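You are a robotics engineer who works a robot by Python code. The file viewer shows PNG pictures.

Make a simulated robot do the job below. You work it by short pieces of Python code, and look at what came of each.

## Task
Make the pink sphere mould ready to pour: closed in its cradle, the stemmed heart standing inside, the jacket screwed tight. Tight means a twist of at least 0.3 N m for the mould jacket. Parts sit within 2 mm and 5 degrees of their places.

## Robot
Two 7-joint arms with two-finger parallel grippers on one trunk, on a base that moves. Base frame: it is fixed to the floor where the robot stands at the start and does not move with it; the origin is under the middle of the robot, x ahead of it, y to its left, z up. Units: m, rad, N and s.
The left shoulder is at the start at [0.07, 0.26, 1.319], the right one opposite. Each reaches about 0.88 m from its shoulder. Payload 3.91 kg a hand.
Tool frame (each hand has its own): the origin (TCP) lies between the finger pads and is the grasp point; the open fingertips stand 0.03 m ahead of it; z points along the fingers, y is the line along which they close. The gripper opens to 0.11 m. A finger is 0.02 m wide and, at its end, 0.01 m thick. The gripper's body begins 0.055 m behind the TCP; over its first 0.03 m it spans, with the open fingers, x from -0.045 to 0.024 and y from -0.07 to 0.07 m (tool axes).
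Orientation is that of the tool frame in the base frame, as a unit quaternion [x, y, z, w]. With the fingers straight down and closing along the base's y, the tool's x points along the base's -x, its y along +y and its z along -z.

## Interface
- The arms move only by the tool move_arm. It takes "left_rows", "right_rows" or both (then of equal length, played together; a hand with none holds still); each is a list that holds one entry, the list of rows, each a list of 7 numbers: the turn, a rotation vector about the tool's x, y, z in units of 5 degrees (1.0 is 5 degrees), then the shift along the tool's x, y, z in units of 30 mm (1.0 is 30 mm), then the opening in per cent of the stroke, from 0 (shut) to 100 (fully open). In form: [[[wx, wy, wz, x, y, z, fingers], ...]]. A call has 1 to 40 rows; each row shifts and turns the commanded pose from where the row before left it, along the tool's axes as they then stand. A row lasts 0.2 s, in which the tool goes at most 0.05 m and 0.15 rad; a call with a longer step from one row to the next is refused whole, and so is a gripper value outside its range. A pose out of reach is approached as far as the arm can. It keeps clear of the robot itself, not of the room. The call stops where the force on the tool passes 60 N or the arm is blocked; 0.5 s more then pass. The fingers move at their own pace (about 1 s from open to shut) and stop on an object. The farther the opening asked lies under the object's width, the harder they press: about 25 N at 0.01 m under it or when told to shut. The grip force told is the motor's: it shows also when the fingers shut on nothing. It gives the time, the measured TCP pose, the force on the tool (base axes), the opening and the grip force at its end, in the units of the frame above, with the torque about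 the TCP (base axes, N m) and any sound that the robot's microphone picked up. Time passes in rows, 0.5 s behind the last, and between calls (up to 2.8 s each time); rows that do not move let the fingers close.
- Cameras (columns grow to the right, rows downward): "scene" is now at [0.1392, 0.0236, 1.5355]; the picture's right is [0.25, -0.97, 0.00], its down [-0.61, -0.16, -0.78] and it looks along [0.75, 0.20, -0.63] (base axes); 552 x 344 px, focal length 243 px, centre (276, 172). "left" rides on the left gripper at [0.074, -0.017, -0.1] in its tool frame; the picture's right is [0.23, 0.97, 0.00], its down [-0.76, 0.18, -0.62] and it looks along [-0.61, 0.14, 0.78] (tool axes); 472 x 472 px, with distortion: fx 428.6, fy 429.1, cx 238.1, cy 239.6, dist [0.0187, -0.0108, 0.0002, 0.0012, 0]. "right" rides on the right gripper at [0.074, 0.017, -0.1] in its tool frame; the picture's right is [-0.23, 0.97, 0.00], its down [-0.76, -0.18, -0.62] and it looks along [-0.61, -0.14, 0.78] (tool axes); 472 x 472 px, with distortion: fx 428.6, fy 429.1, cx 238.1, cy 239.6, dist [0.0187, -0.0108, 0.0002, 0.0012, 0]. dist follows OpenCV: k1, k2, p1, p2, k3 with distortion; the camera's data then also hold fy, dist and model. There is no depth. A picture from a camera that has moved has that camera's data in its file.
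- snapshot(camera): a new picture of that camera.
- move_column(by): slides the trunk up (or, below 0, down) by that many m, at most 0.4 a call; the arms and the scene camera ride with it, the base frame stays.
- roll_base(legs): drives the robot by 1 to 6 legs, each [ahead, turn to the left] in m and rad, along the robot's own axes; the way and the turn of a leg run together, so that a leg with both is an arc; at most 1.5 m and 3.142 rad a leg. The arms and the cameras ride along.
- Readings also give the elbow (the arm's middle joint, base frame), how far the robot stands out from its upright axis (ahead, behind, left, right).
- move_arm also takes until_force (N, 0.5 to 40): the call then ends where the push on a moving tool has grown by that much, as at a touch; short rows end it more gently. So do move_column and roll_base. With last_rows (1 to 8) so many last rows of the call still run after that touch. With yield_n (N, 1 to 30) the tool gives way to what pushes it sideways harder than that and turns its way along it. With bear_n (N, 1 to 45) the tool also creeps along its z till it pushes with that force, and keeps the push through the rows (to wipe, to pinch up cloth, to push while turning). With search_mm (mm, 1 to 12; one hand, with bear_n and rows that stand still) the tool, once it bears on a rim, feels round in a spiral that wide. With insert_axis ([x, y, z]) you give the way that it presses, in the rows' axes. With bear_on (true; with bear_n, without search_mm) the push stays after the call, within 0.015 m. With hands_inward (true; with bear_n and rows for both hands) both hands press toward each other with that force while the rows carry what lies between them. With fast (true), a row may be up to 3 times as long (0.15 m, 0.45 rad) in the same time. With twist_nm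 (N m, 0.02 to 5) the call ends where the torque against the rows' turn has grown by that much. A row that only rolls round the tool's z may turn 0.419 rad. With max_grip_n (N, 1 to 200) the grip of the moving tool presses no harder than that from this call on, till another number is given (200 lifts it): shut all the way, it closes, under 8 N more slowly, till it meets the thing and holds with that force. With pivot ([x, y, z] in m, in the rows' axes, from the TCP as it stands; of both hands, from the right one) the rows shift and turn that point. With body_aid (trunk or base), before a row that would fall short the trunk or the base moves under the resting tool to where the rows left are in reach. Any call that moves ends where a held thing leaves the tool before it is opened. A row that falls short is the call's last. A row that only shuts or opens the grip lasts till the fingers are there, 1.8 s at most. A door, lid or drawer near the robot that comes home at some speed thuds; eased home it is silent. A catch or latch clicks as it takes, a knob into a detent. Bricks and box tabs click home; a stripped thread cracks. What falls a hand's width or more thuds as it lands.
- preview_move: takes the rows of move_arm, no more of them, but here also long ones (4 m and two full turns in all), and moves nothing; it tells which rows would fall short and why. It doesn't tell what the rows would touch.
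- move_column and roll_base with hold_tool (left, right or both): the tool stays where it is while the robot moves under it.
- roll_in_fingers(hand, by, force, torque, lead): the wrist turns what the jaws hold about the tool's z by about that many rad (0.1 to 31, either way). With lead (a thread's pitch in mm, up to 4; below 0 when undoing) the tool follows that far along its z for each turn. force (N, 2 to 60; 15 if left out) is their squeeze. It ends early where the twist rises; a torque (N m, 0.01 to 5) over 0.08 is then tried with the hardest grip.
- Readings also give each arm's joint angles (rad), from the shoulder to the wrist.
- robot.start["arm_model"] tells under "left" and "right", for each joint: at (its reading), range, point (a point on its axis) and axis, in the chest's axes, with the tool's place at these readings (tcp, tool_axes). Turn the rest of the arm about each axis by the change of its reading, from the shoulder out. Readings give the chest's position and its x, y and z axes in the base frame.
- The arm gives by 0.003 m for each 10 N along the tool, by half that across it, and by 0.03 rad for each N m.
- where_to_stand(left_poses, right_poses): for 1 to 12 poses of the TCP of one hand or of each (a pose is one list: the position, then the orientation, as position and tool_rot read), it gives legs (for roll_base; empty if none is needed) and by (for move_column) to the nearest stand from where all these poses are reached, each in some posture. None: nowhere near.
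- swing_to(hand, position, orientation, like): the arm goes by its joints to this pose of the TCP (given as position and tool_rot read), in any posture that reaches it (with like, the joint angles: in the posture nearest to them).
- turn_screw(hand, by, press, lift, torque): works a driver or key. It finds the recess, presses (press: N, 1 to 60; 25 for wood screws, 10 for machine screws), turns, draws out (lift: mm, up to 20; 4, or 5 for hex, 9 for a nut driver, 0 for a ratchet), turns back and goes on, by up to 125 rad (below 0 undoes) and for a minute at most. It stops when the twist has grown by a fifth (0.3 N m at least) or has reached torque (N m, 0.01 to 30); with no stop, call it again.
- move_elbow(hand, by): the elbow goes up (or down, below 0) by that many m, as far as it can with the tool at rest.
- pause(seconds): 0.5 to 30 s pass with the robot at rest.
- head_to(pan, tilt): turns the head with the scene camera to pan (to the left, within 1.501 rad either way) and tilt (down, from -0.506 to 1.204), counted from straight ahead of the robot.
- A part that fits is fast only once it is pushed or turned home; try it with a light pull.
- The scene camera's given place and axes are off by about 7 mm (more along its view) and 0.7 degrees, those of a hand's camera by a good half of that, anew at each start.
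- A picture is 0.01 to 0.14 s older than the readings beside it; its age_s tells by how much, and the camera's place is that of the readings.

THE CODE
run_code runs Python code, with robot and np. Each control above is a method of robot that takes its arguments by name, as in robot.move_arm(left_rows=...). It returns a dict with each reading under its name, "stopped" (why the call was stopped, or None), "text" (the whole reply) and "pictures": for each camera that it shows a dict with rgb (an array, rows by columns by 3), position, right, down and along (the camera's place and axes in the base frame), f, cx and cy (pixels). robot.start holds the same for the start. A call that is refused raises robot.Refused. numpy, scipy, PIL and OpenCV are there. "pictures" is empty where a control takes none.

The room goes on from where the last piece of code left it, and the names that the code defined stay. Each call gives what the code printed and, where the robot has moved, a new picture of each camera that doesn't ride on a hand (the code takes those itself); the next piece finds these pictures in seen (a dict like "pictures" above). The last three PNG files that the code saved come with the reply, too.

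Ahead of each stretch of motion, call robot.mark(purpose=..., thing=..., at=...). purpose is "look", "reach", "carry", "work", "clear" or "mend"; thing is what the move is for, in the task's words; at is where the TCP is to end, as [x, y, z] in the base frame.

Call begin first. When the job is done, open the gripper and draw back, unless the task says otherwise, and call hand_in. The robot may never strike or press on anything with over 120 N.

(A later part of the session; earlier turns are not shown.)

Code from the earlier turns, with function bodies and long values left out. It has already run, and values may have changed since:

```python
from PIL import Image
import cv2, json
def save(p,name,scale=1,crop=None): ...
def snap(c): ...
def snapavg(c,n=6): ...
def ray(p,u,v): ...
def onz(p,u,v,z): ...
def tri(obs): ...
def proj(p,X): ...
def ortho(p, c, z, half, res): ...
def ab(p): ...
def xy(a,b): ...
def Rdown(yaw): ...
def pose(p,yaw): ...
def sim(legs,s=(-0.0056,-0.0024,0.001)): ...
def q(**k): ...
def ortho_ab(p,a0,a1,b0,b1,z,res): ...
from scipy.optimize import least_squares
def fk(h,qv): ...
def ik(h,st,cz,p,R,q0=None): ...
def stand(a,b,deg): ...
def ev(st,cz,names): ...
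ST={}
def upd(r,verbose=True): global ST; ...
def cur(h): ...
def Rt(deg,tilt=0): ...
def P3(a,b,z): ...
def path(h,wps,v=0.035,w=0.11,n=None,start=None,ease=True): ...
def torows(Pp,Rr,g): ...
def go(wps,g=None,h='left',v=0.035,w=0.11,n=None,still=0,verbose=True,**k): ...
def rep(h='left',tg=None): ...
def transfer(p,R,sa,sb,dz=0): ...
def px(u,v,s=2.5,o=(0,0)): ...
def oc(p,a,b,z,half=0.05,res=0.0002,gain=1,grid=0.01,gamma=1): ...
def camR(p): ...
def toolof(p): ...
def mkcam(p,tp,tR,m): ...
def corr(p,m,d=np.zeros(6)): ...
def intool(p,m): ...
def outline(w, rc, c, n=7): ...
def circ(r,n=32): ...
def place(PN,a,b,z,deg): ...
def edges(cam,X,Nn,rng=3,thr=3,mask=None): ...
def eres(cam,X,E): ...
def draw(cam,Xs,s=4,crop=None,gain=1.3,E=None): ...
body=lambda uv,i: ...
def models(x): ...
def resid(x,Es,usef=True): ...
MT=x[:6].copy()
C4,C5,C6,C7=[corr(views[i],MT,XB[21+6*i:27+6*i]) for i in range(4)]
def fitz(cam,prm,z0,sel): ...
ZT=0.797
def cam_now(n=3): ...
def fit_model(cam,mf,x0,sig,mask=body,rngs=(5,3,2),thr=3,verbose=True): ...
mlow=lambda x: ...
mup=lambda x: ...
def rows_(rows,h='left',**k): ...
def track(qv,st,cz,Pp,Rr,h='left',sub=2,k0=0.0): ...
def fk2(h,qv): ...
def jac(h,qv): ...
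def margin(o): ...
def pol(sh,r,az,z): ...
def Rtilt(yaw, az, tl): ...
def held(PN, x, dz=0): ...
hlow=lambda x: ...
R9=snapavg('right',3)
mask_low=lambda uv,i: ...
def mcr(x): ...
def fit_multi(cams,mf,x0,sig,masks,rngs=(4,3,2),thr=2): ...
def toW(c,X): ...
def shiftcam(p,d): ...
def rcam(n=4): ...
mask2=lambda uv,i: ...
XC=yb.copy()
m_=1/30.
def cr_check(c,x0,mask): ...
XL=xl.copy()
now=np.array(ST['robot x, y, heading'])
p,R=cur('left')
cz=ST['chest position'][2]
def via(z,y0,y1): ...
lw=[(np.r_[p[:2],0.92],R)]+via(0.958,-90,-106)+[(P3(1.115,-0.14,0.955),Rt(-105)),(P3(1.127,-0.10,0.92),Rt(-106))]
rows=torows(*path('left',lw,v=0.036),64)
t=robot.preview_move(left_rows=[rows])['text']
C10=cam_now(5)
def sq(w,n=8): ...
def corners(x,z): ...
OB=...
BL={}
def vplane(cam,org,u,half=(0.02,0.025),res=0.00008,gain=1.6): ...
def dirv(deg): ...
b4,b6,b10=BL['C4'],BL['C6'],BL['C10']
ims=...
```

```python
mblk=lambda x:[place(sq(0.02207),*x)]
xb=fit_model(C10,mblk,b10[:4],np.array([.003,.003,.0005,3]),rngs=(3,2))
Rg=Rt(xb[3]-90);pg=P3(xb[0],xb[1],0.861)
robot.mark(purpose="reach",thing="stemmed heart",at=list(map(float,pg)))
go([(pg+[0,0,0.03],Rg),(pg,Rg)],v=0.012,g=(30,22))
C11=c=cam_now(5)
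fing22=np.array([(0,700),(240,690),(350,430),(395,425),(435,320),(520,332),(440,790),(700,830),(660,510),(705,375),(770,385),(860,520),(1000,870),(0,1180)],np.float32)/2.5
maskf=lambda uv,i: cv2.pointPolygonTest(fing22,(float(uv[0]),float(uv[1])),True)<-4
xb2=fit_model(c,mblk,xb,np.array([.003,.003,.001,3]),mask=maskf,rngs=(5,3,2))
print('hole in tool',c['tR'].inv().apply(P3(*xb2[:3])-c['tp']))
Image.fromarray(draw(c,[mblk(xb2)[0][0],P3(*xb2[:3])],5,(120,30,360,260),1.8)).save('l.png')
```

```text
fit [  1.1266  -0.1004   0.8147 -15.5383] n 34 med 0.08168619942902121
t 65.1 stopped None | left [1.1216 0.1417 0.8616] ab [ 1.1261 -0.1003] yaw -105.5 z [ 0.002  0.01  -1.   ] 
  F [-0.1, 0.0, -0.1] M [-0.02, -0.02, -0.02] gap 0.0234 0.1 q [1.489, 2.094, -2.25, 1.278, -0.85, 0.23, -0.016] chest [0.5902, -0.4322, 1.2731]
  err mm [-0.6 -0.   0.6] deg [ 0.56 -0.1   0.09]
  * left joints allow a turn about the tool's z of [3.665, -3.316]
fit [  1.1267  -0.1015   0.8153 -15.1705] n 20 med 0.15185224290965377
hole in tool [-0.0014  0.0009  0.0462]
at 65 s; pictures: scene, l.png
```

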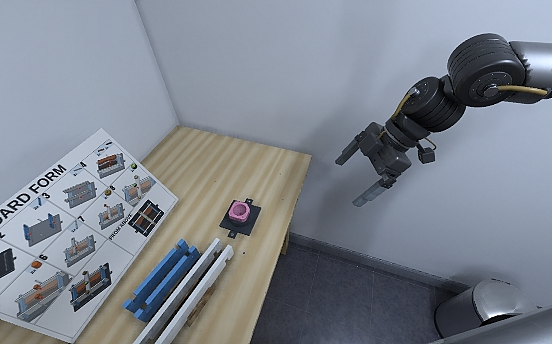

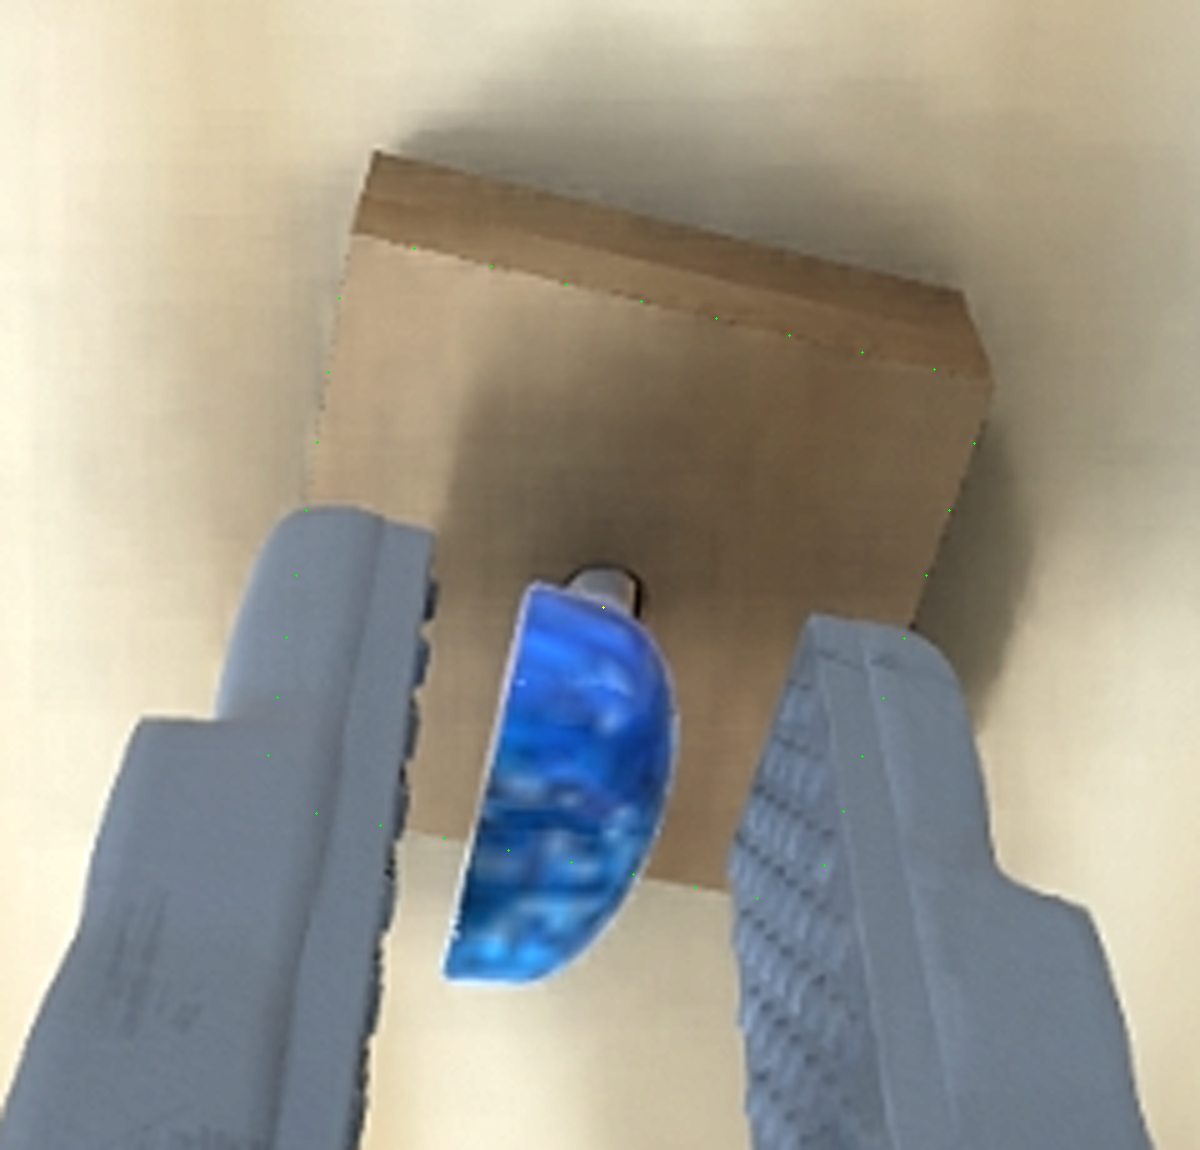

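```python
rows_([[0,0,0,0,0.5*m_,0.8*m_,18],[0,0,0,0,0,0,14],[0,0,0,0,0,0,0]])
C12=c=cam_now(5)
fing12=np.array([(0,700),(280,690),(395,435),(440,430),(480,330),(565,340),(480,790),(660,830),(620,500),(665,365),(730,375),(820,510),(960,870),(0,1180)],np.float32)/2.5
maskf=lambda uv,i: cv2.pointPolygonTest(fing12,(float(uv[0]),float(uv[1])),True)<-4
xb3=fit_model(c,mblk,xb2,np.array([.003,.003,.001,3]),mask=maskf,rngs=(5,3,2))
HT=c['tR'].inv().apply(P3(*xb3[:3])-c['tp']);print('hole in tool',HT)
Image.fromarray(draw(c,[mblk(xb3)[0][0],P3(*xb3[:3])],5,(120,30,360,260),1.8)).save('l.png')
```

```text
t 66.2 stopped None | left [1.1236 0.1419 0.8613] ab [ 1.1281 -0.1005] yaw -105.5 z [ 0.002  0.01  -1.   ] 
  F [-0.5, -1.0, -0.3] M [-0.01, 0.0, 0.0] gap 0.01 24.7 q [1.491, 2.089, -2.253, 1.271, -0.85, 0.234, -0.014] chest [0.5902, -0.4323, 1.2731]
  * left_mean force [-0.2, 0.21, 0.32]
  * right_mean force [0.04, 0.23, 0.4]
  * left joints allow a turn about the tool's z of [3.665, -3.316]
fit [  1.1276  -0.1013   0.8153 -15.3582] n 20 med 0.08732884018035458
hole in tool [-0.0014 -0.0003  0.0459]
at 66 s; pictures: scene, l.png
```

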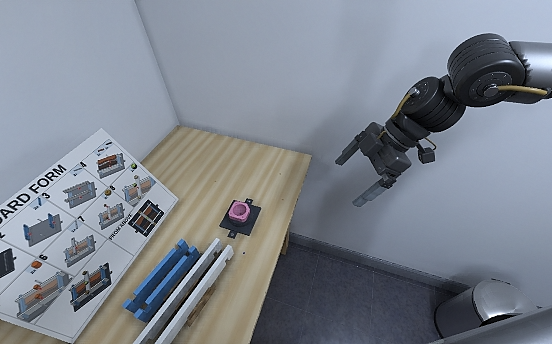

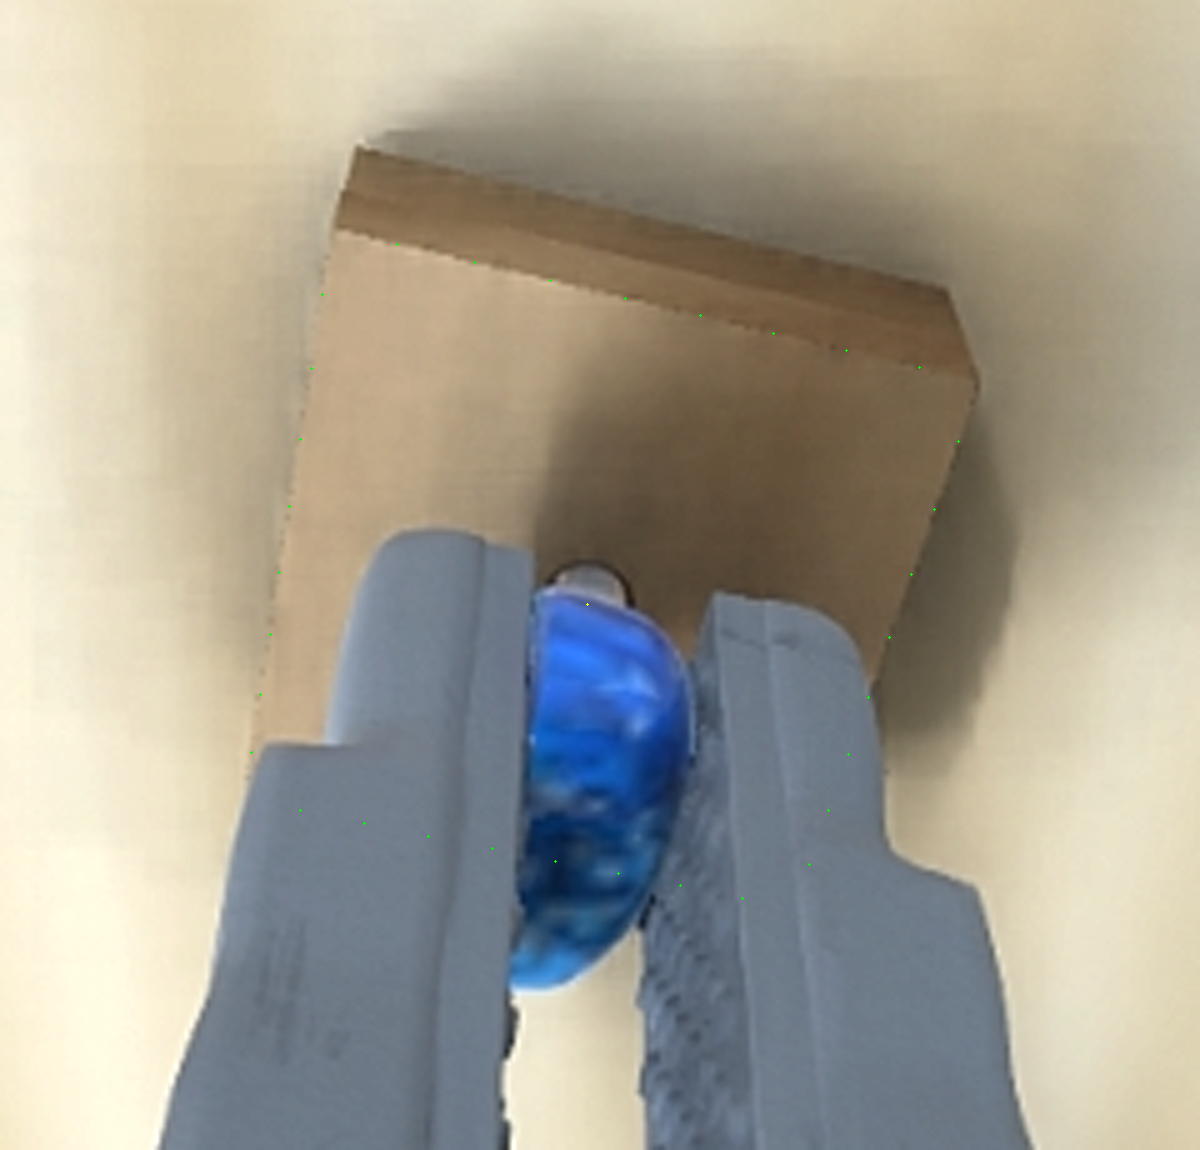

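```python
robot.mark(purpose="carry",thing="stemmed heart",at=list(map(float,P3(XL[0],XL[1],0.868))))
p,R=cur('left')
go([(p+[0,0,0.03],R)],v=0.005)
C13=c=cam_now(6)
xb4=fit_model(c,mblk,xb3,np.array([.003,.003,.001,3]),mask=maskf,rngs=(5,3,2))
Image.fromarray(draw(c,[mblk(xb4)[0][0],P3(*xb4[:3])],5,(120,10,360,240),1.8)).save('l.png')
Image.fromarray(np.hstack([draw(intool(cc,MT),[np.array([[HT[0],HT[1],z] for z in np.arange(0.04,0.0651,0.005)])],10,(205,115,275,235),2) for cc in (C12,C13)])).save('h.png')
```

```text
t 68.2 stopped None | left [1.121  0.1426 0.8901] ab [ 1.1257 -0.0993] yaw -105.5 z [ 0.002  0.01  -1.   ] 
  F [0.3, 0.1, -0.1] M [-0.01, -0.04, -0.01] gap 0.01 25.5 q [1.424, 2.128, -2.117, 1.323, -0.929, 0.222, -0.024] chest [0.5901, -0.4309, 1.2745]
  err mm [-2.6  0.7 -1.2] deg [0. 0. 0.]
  * left joints allow a turn about the tool's z of [3.665, -3.316]
fit [  1.1278  -0.0999   0.8148 -15.4914] n 17 med 0.07944822750367832
at 68 s; pictures: scene, l.png, h.png
```

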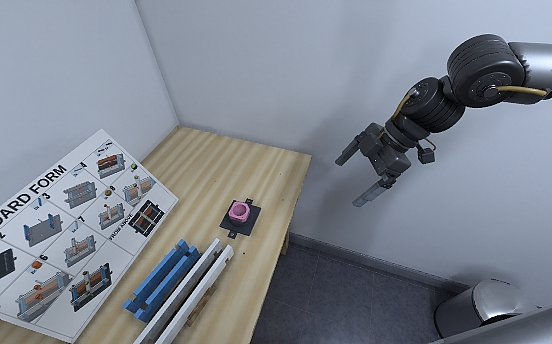

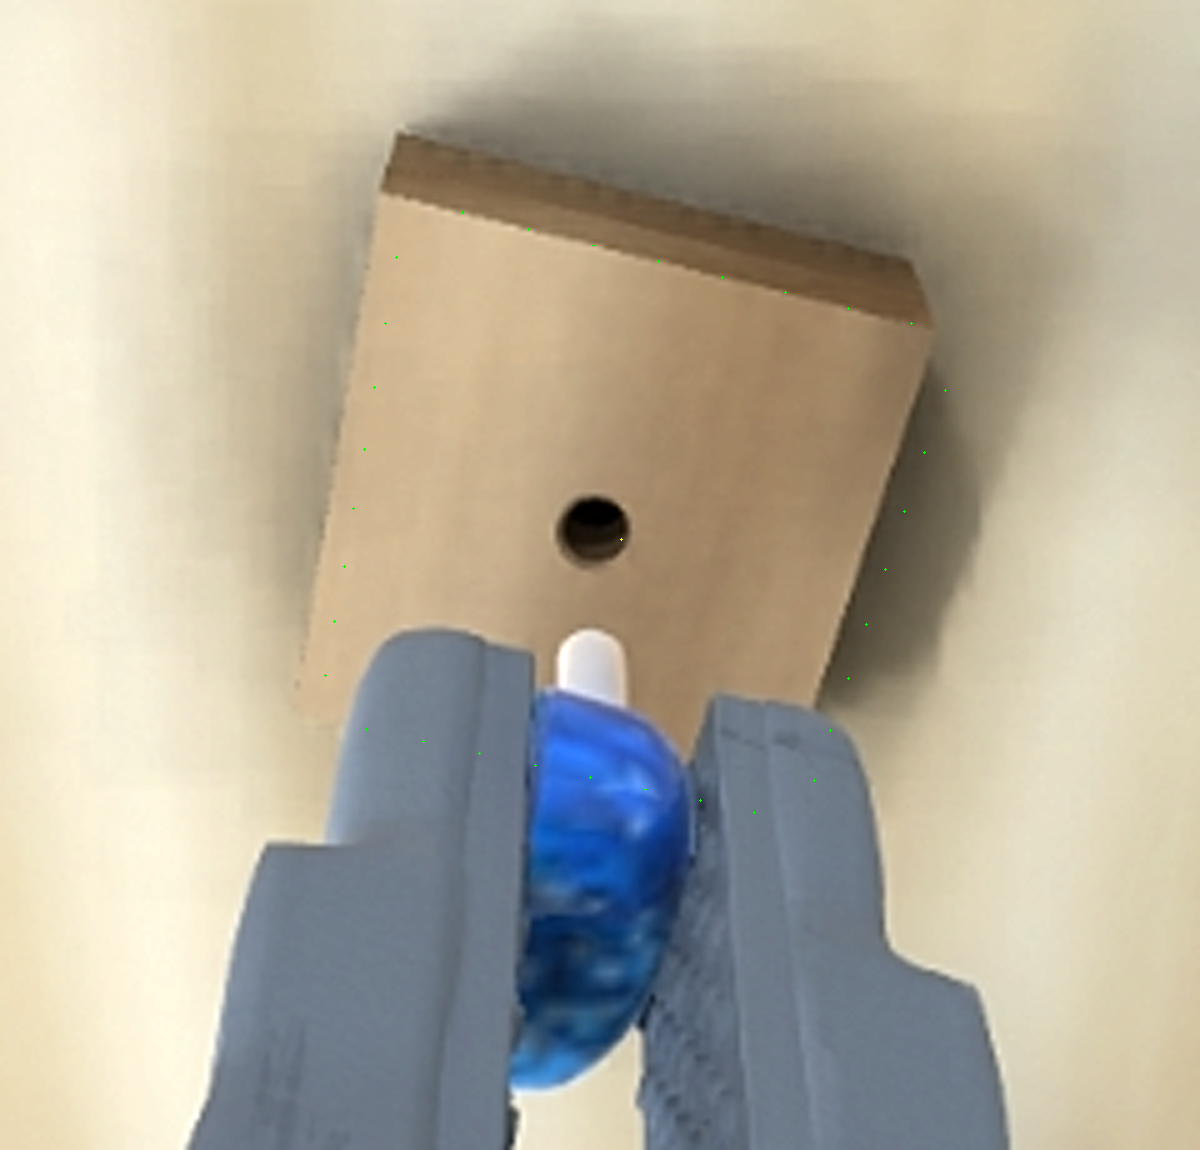

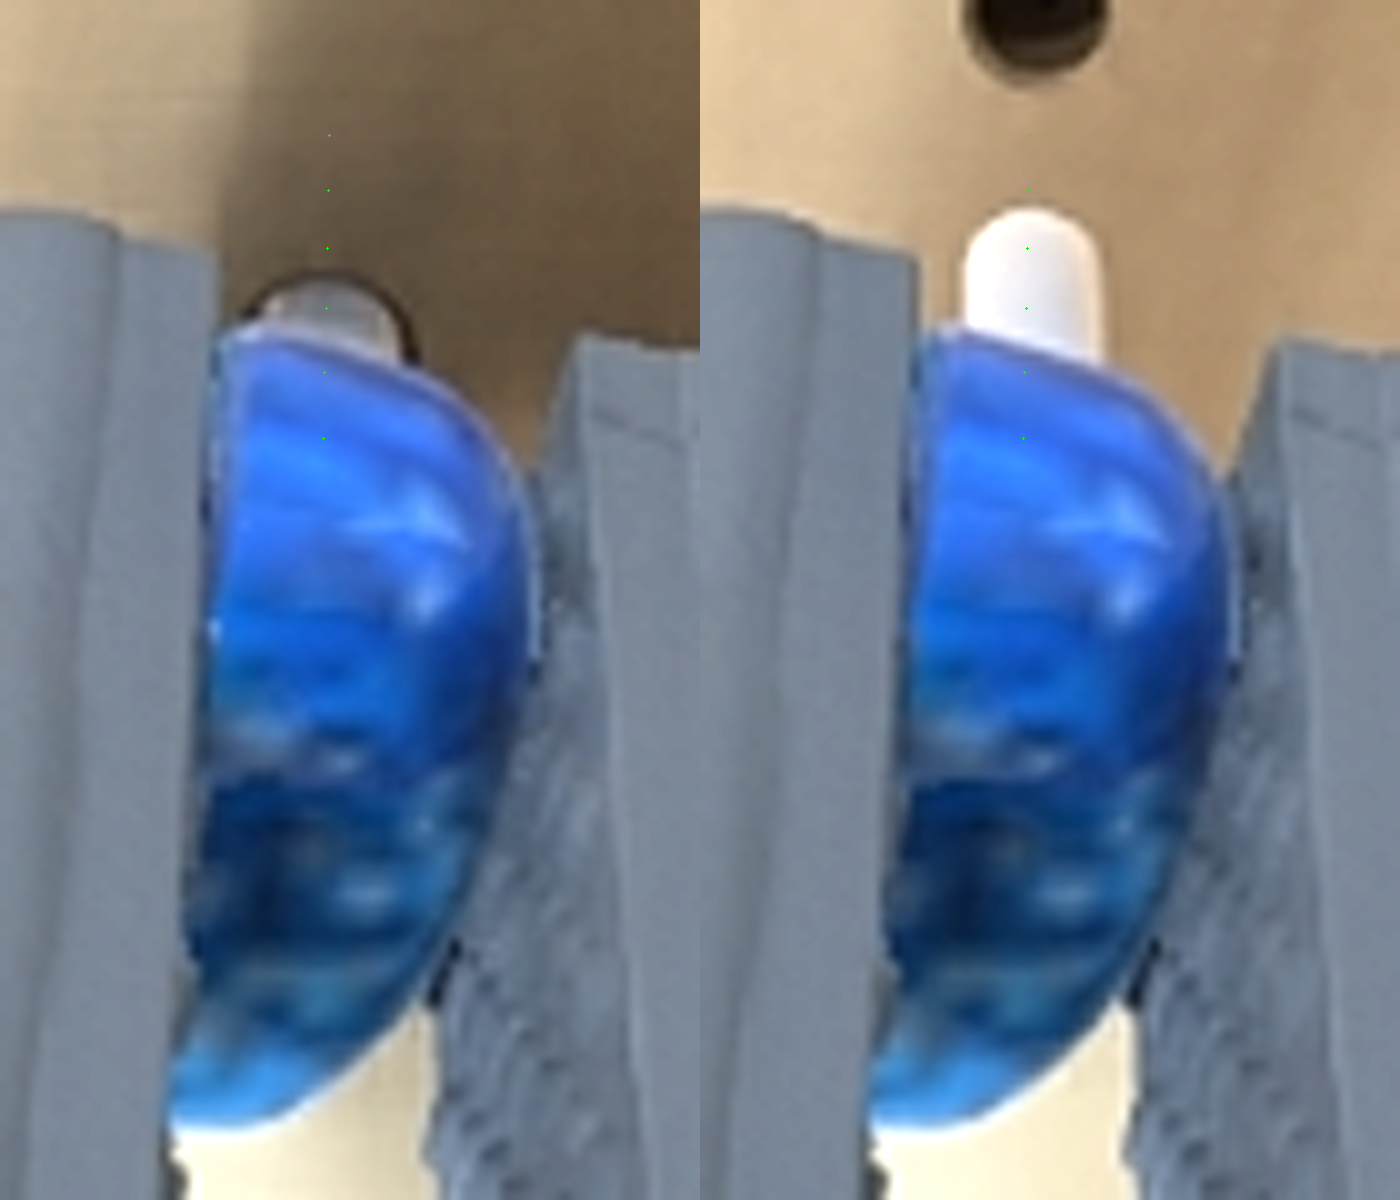

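```python
Rp=Rt(-90);pp=P3(XC[0],XC[1],0.905)-Rp.apply([HT[0],HT[1],0])
lw=[(P3(1.12,-0.115,0.945),Rt(-105.5))]+via(0.966,-90,-106)[::-1]+[(pp+[0.005,0.015,0.035],Rp),(pp,Rp)]
rows=torows(*path('left',lw,v=0.035),0);t=robot.preview_move(left_rows=[rows])['text'];print(len(rows),t)
o=track(ST['left_joint angles'],now,1.273,*path('left',lw,v=0.035));print(margin(o).round(2),o[:,7].max().round(3),np.abs(np.diff(o[:,:7],axis=0)).max(0).round(2))
# jacket height from two earlier views
print(ab(onz(C10,*px(640,613),ZT)))
for zz in (0.86,0.87,0.88,0.89): print(zz,ab(onz(C4,*px(85,573),zz)))
print([ab(onz(C4,*px(u,v),ZT)) for u,v in [(175,298),(240,330),(285,385),(301,440)]])
```

```text
32 every row is in reach
[1.42 0.27 0.54 0.07 0.   1.79 0.54] 0.014 [0.07 0.12 0.13 0.18 0.07 0.06 0.15]
[ 1.1303 -0.2117]
0.86 [ 1.148  -0.2594]
0.87 [ 1.1398 -0.254 ]
0.88 [ 1.1317 -0.2485]
0.89 [ 1.1235 -0.2431]
[array([ 1.0899, -0.2444]), array([ 1.0985, -0.226 ]), array([ 1.1161, -0.214 ]), array([ 1.1359, -0.2106])]
at 68 s; pictures: scene
```

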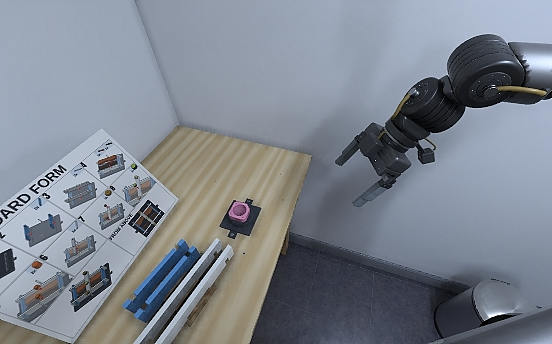

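```python
lw=[(P3(1.11,-0.12,0.935),Rt(-105.5)),(P3(1.06,-0.27,0.948),Rt(-103))]+via(0.946,-90,-106)[::-1][1:]+[(pp+[0.005,0.015,0.03],Rp),(pp,Rp)]
rows=torows(*path('left',lw,v=0.035),0);t=robot.preview_move(left_rows=[rows])['text'];print(len(rows),t)
o=track(ST['left_joint angles'],now,1.273,*path('left',lw,v=0.035));print(margin(o).round(2),o[:,7].max().round(3))
if t.startswith('every') and o[:,7].max()<0.005:
    go(lw,v=0.035)
    C14=c=cam_now(6)
    heartm=np.array([(0,700),(280,690),(395,435),(440,430),(480,330),(565,340),(580,330),(620,330),(665,365),(730,375),(820,510),(960,870),(0,1180)],np.float32)/2.5
    maskh=lambda uv,i: cv2.pointPolygonTest(heartm,(float(uv[0]),float(uv[1])),True)<-5
    xl=fit_model(c,mlow,[XC[0],XC[1],XL[2],XL[3]],np.array([.003,.003,.002,2]),mask=maskh,rngs=(8,5,3,2))
    print('top in tool',c['tR'].inv().apply(P3(*xl[:3])-c['tp']))
    Image.fromarray(draw(c,[q_[0] for q_ in mlow(xl)]+[P3(xl[0],xl[1],xl[2]-0.0205)],5,(120,0,360,240),1.5)).save('l.png')
    Image.fromarray(draw(rcam(),[],8,(110,80,250,220),1.2)[::-1,::-1]).save('r.png')
```

```text
31 every row is in reach
[1.46 0.27 0.54 0.11 0.   1.79 0.56] 0.003
t 75.1 stopped None | left [ 0.9805 -0.8325  0.9101] ab [ 0.7808 -1.0221] yaw -89.8 z [ 0.005 -0.009 -1.   ] 
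  F [0.8, 0.0, -0.3] M [0.0, -0.01, 0.03] gap 0.01 25.1 q [1.557, -0.131, -1.976, 1.114, -1.196, 0.154, 2.278] chest [0.5908, -0.4309, 1.2743]
  err mm [-0.7 -0.8  5.1] deg [-0.54 -0.3   0.21]
  * left joints allow a turn about the tool's z of [5.585, -0.873]
fit [ 0.7809 -1.023   0.8401  0.3512] n 54 med 0.1668569614337096
top in tool [-0.0001 -0.0002  0.07  ]
at 75 s; pictures: scene, l.png, r.png
```

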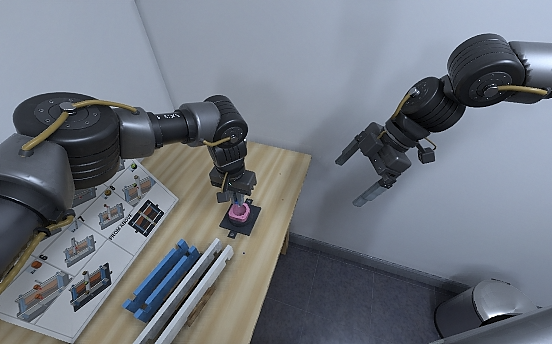

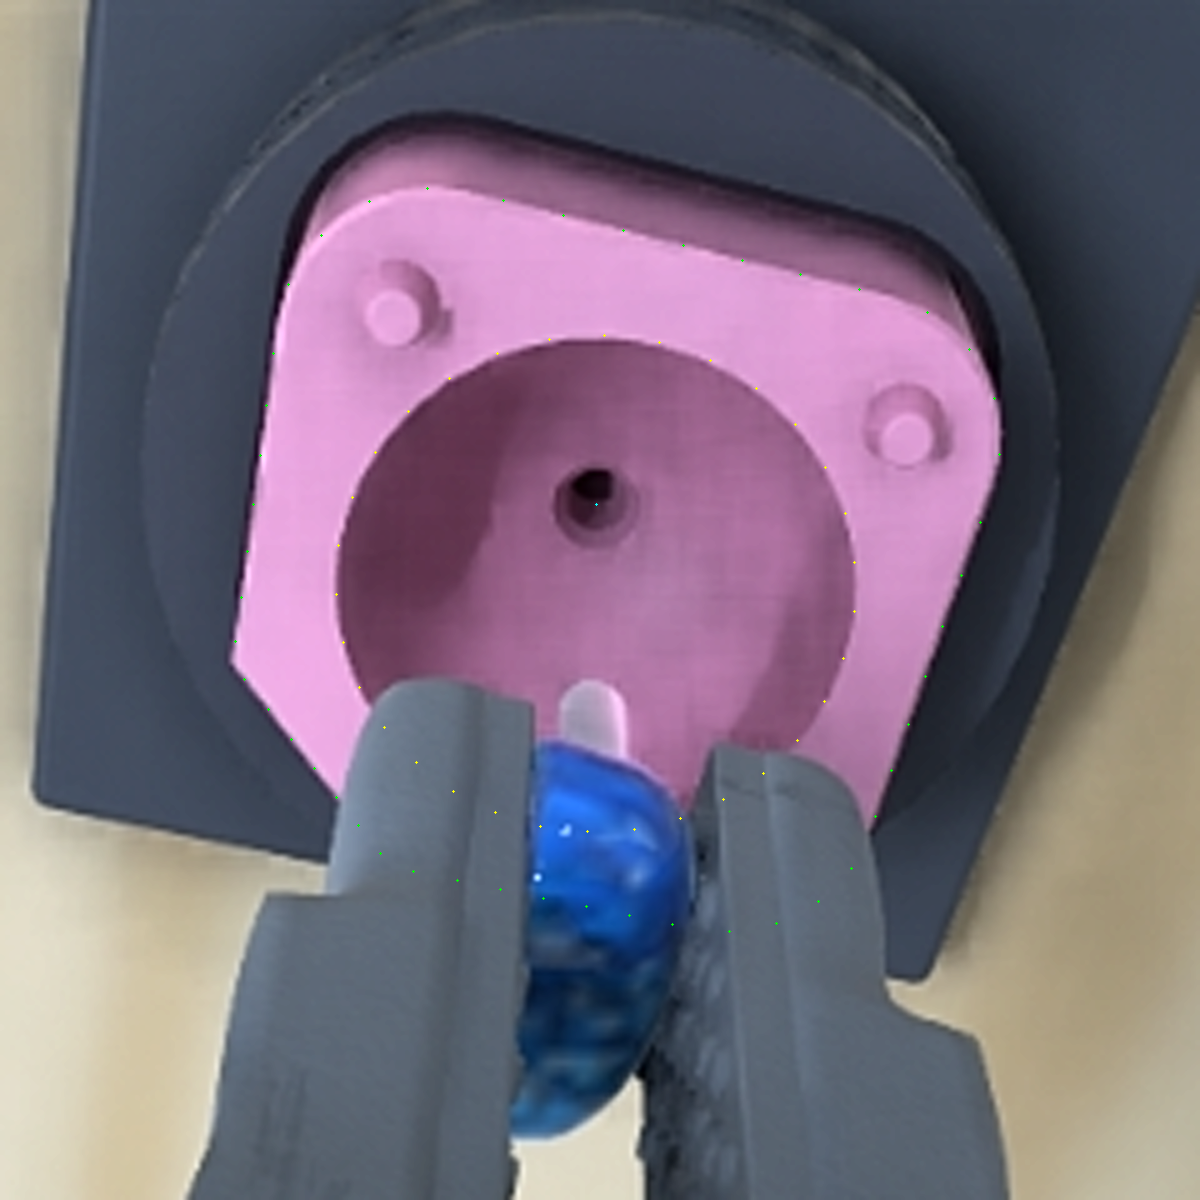

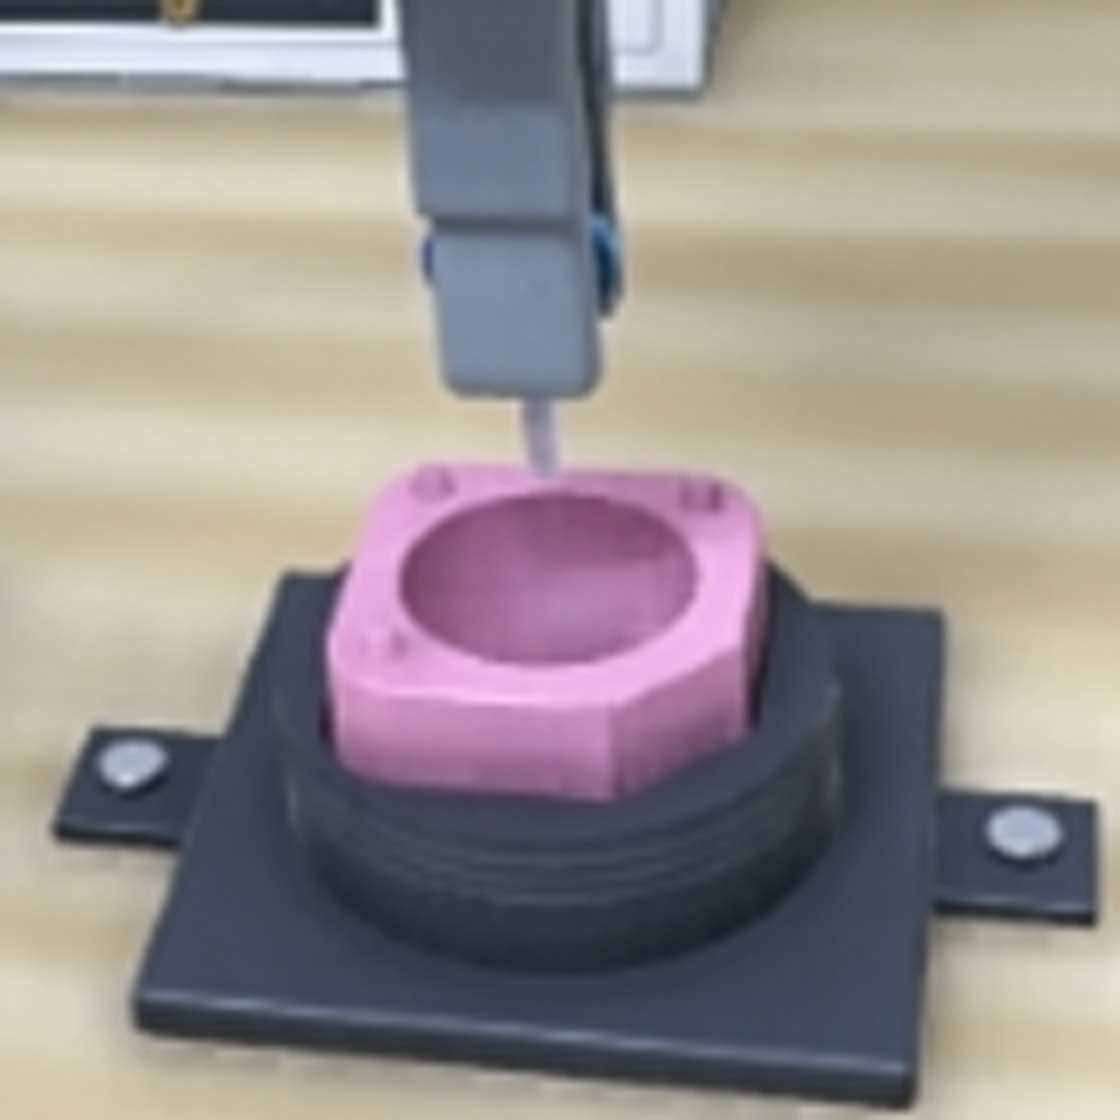

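```python
def rreg(models_,d0,n=6,mask=None,rngs=(3,2,1.2)):
    base=dict(R9);base['rgb']=snapavg('right',n)['rgb'];dd=np.array(d0)
    for rng in rngs:
        Es=[edges(shiftcam(base,dd),*q_,rng,3,mask) for q_ in models_]
        dd=least_squares(lambda y:np.concatenate([eres(shiftcam(base,y),q_[0],E)/.3 for q_,E in zip(models_,Es)]+[(y-d0)/.004]),dd,loss='soft_l1',x_scale=.001).x
    print('right shift',dd);return shiftcam(base,dd),dd
d0=P3(*xl[:3])-onz(R9,*px(1119-548,1119-575,8,(110,80)),xl[2])
RC,DR=rreg(mlow(xl),d0)
tip,e=tri([(c,*px(594,712,5,(120,0))),(RC,*px(1119-545,1119-467,8,(110,80)))])
TT=c['tR'].inv().apply(tip-c['tp']);print('tip in tool',TT,e,ab(tip),tip[2])
line=tip+np.outer(np.arange(-0.03,0.03,0.003),[0,0,1])
Image.fromarray(draw(RC,[q_[0] for q_ in mlow(xl)]+[line],14,(145,115,220,200),1.2)[::-1,::-1]).save('r.png')
```

```text
right shift [-0.0005 -0.0045 -0.0013]
tip in tool [-0.001   0.0001  0.052 ] [np.float64(0.00010501138272348099), np.float64(0.00010501138272323287)] [ 0.7811 -1.0237] 0.8580841391009016
at 75 s; pictures: r.png
```

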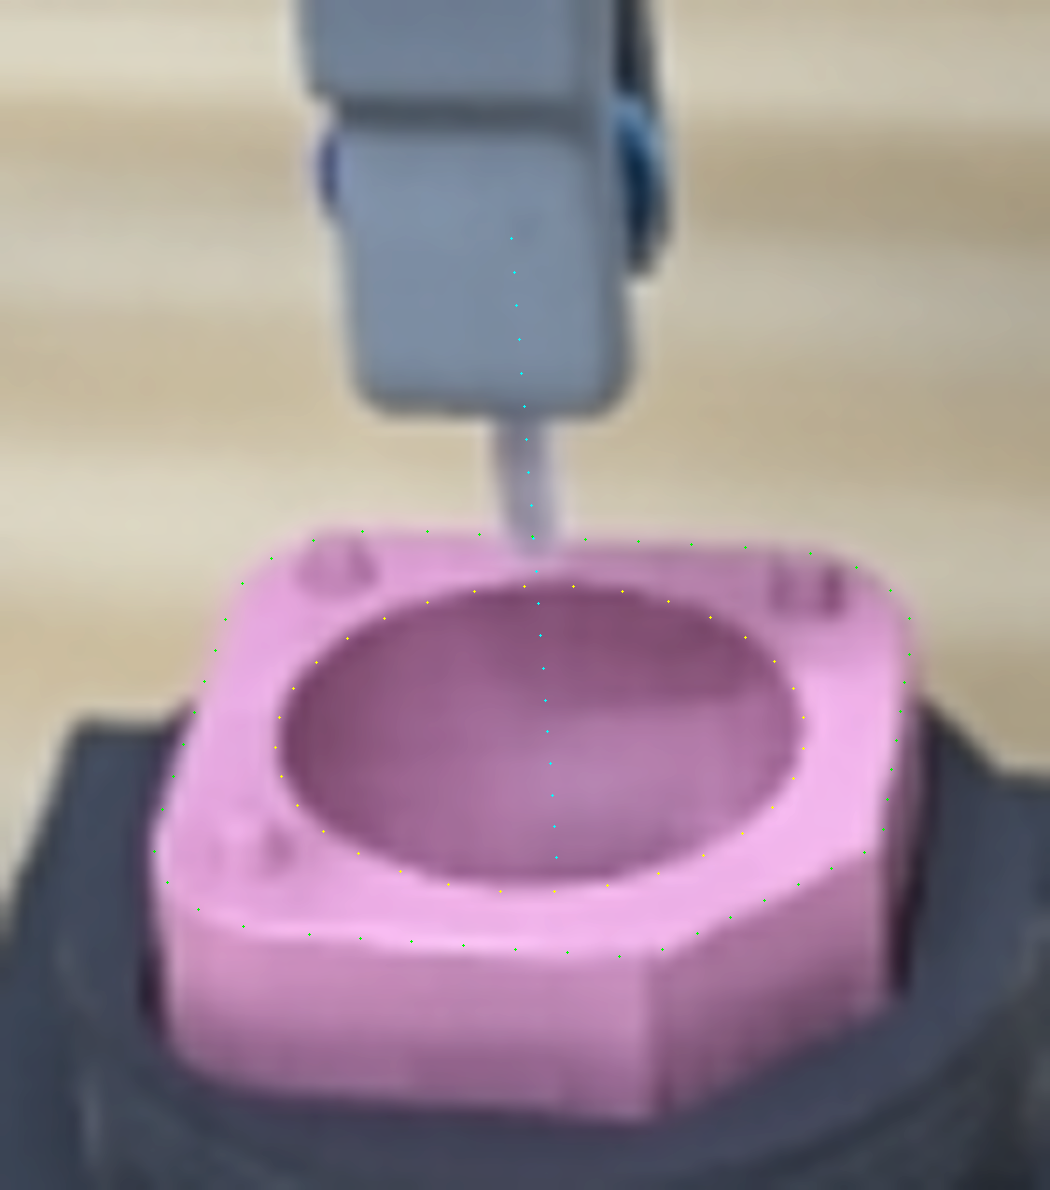

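```python
TT=np.array([-0.0011,0.0,0.0522])
p,R=cur('left');goal=P3(xl[0],xl[1],xl[2]-0.0155)
go([(goal-R.apply(TT),R)],v=0.008)
def hcheck():
    global c,xl
    c=cam_now(6)
    xl=fit_model(c,mlow,[XC[0],XC[1],XL[2],XL[3]],np.array([.003,.003,.002,2]),mask=maskh,rngs=(8,5,3,2))
    hole=P3(xl[0],xl[1],xl[2]-0.0205)
    print('hole - tip, tool mm',(c['tR'].inv().apply(hole-c['tp'])-TT)*1000)
    Image.fromarray(draw(c,[q_[0] for q_ in mlow(xl)]+[hole,toW(c,TT)],5,(120,30,360,270),1.5)).save('l.png')
hcheck()
```

```text
t 76.7 stopped None | left [ 0.9823 -0.8324  0.8789] ab [ 0.7826 -1.0224] yaw -89.7 z [ 0.005 -0.007 -1.   ] 
  F [-0.5, -0.2, 0.0] M [0.0, 0.0, 0.0] gap 0.01 25.5 q [1.494, -0.148, -2.005, 1.044, -1.159, 0.134, 2.239] chest [0.5909, -0.4311, 1.2743]
  err mm [ 2.1 -0.6  2.1] deg [0.16 0.02 0.09]
  * left joints allow a turn about the tool's z of [5.585, -0.873]
fit [ 0.7809 -1.0224  0.8414  0.2469] n 44 med 0.21651732688404182
hole - tip, tool mm [ 1.5291 -1.9519  5.7501]
at 77 s; pictures: scene, l.png
```

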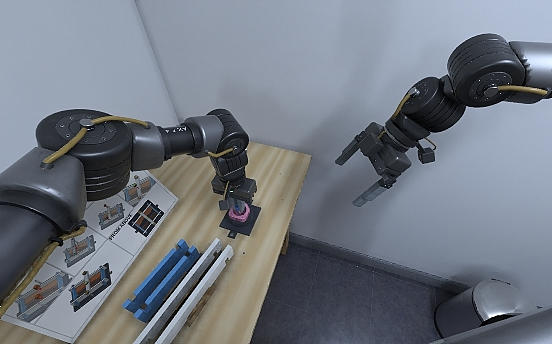

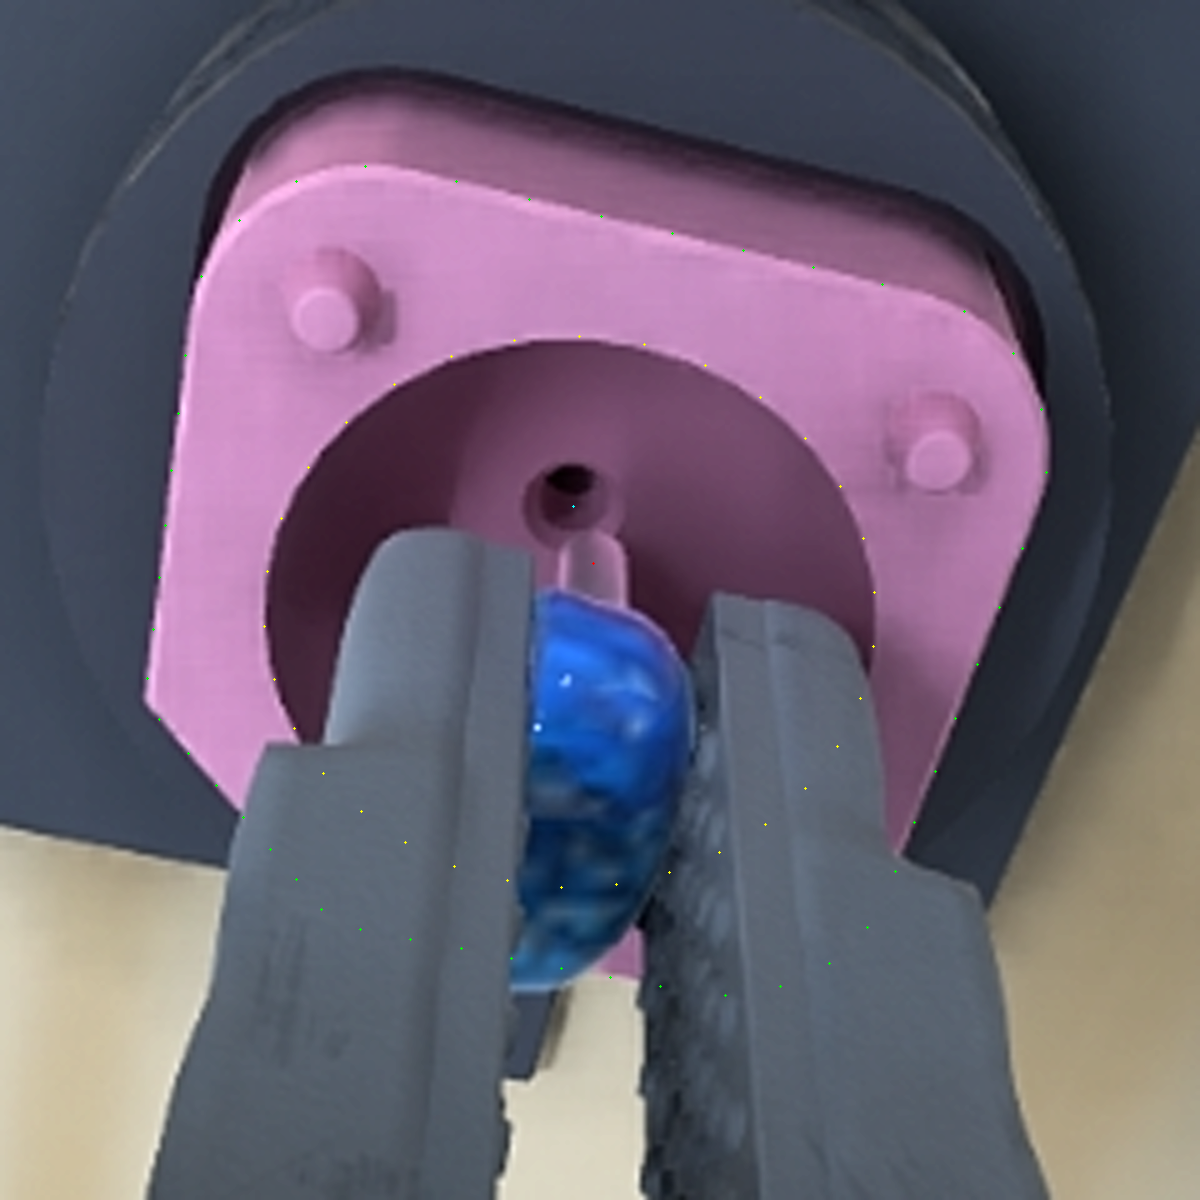

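```python
rows_([[0,0,0,0.8*m_,-1.3*m_,1.0*m_,0],[0,0,0,0.4*m_,-0.5*m_,2*m_,0]])
hcheck()
```

```text
t 77.6 stopped None | left [ 0.98   -0.8303  0.876 ] ab [ 0.7808 -1.0199] yaw -89.8 z [ 0.005 -0.009 -1.   ] 
  F [0.2, 0.5, 0.4] M [0.0, 0.0, 0.0] gap 0.01 24.7 q [1.487, -0.147, -2.004, 1.054, -1.155, 0.122, 2.246] chest [0.5908, -0.4311, 1.2743]
  * left joints allow a turn about the tool's z of [5.585, -0.873]
fit [ 0.7815 -1.0223  0.8419  0.3609] n 39 med 0.21833713542554137
hole - tip, tool mm [-0.7607  0.534   2.4505]
at 78 s; pictures: scene, l.png
```

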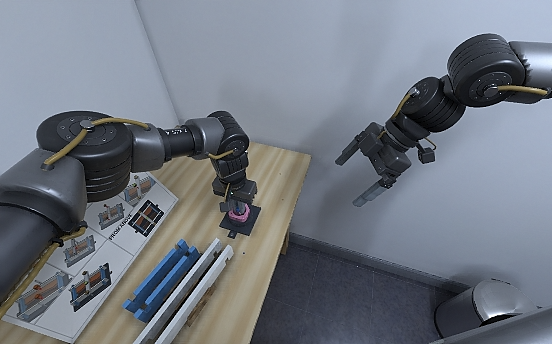

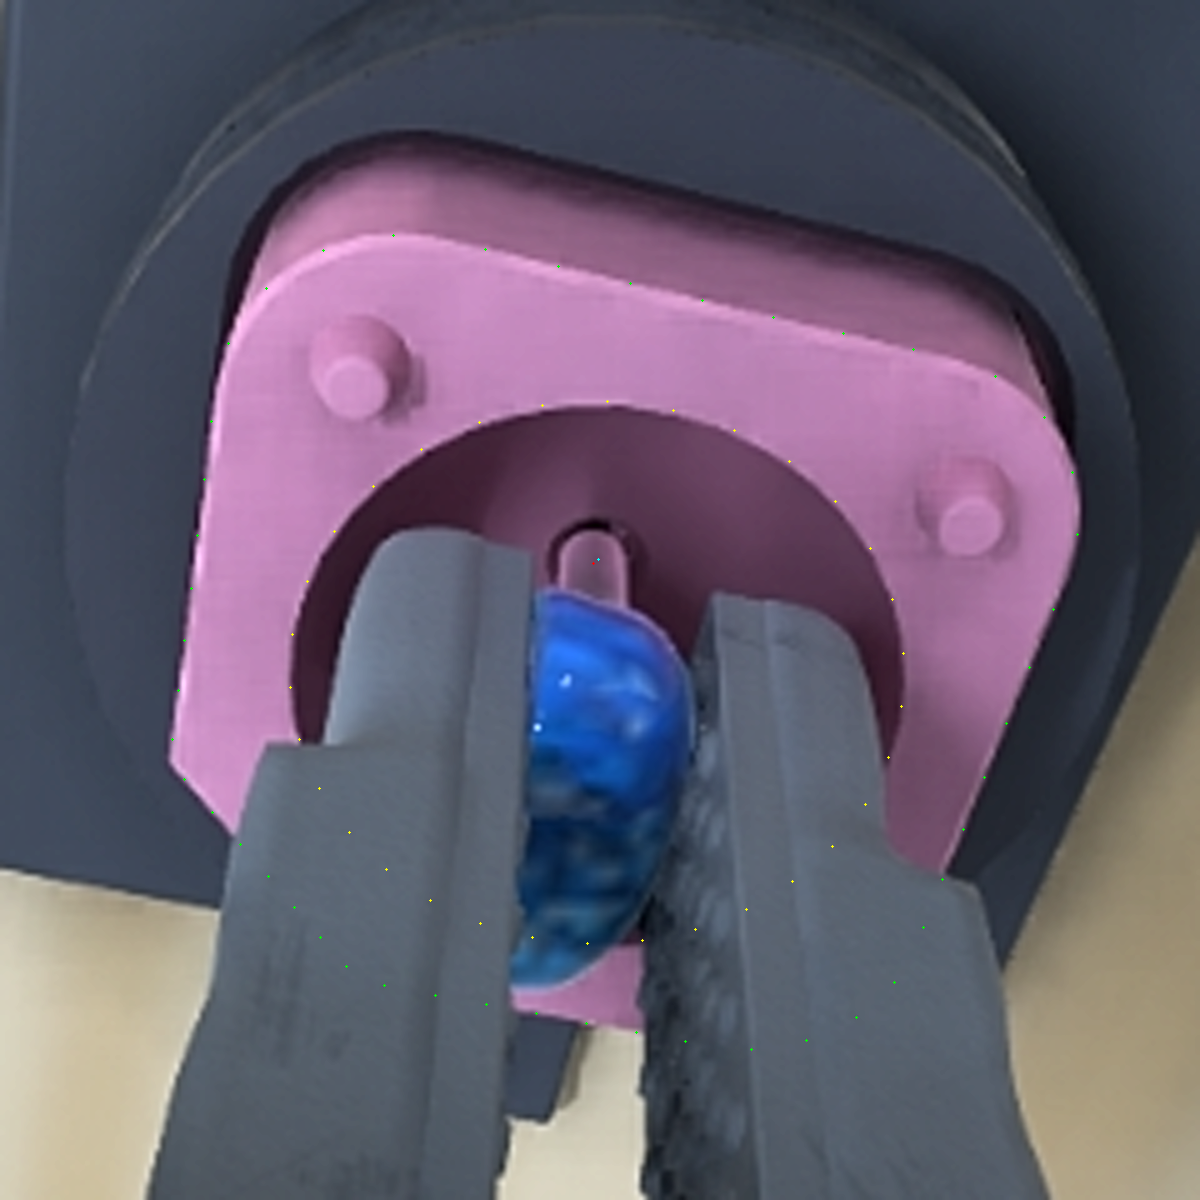

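```python
rows_([[0,0,0,-0.5*m_,0.3*m_,0.5*m_,0]]+[[0,0,0,0,0,0.8*m_,0]]*17,until_force=6)
hcheck()
```

```text
t 81.7 stopped stopped in row 18 (left hand): the force on the tool changed by as much as was asked; the commanded pose now lies on the row's line, as far along as the tool got | left [ 0.9804 -0.8308  0.8658] ab [ 0.7811 -1.0204] yaw -89.8 z [ 0.005 -0.007 -1.   ] 
  F [-0.5, 0.2, 0.1] M [0.0, 0.05, -0.02] gap 0.01 24.7 q [1.468, -0.155, -2.012, 1.025, -1.147, 0.12, 2.229] chest [0.5907, -0.4309, 1.2743]
  * left joints allow a turn about the tool's z of [5.585, -1.047]
  * stopped in row 18 (left hand) the force on the tool changed by as much as was asked; the commanded pose now lies on the row's line, as far along as the tool got
fit [ 0.7813 -1.0217  0.8414  0.2198] n 35 med 0.14079014311011626
hole - tip, tool mm [ 0.2315  0.0412 -7.3096]
at 82 s; pictures: scene, l.png
```

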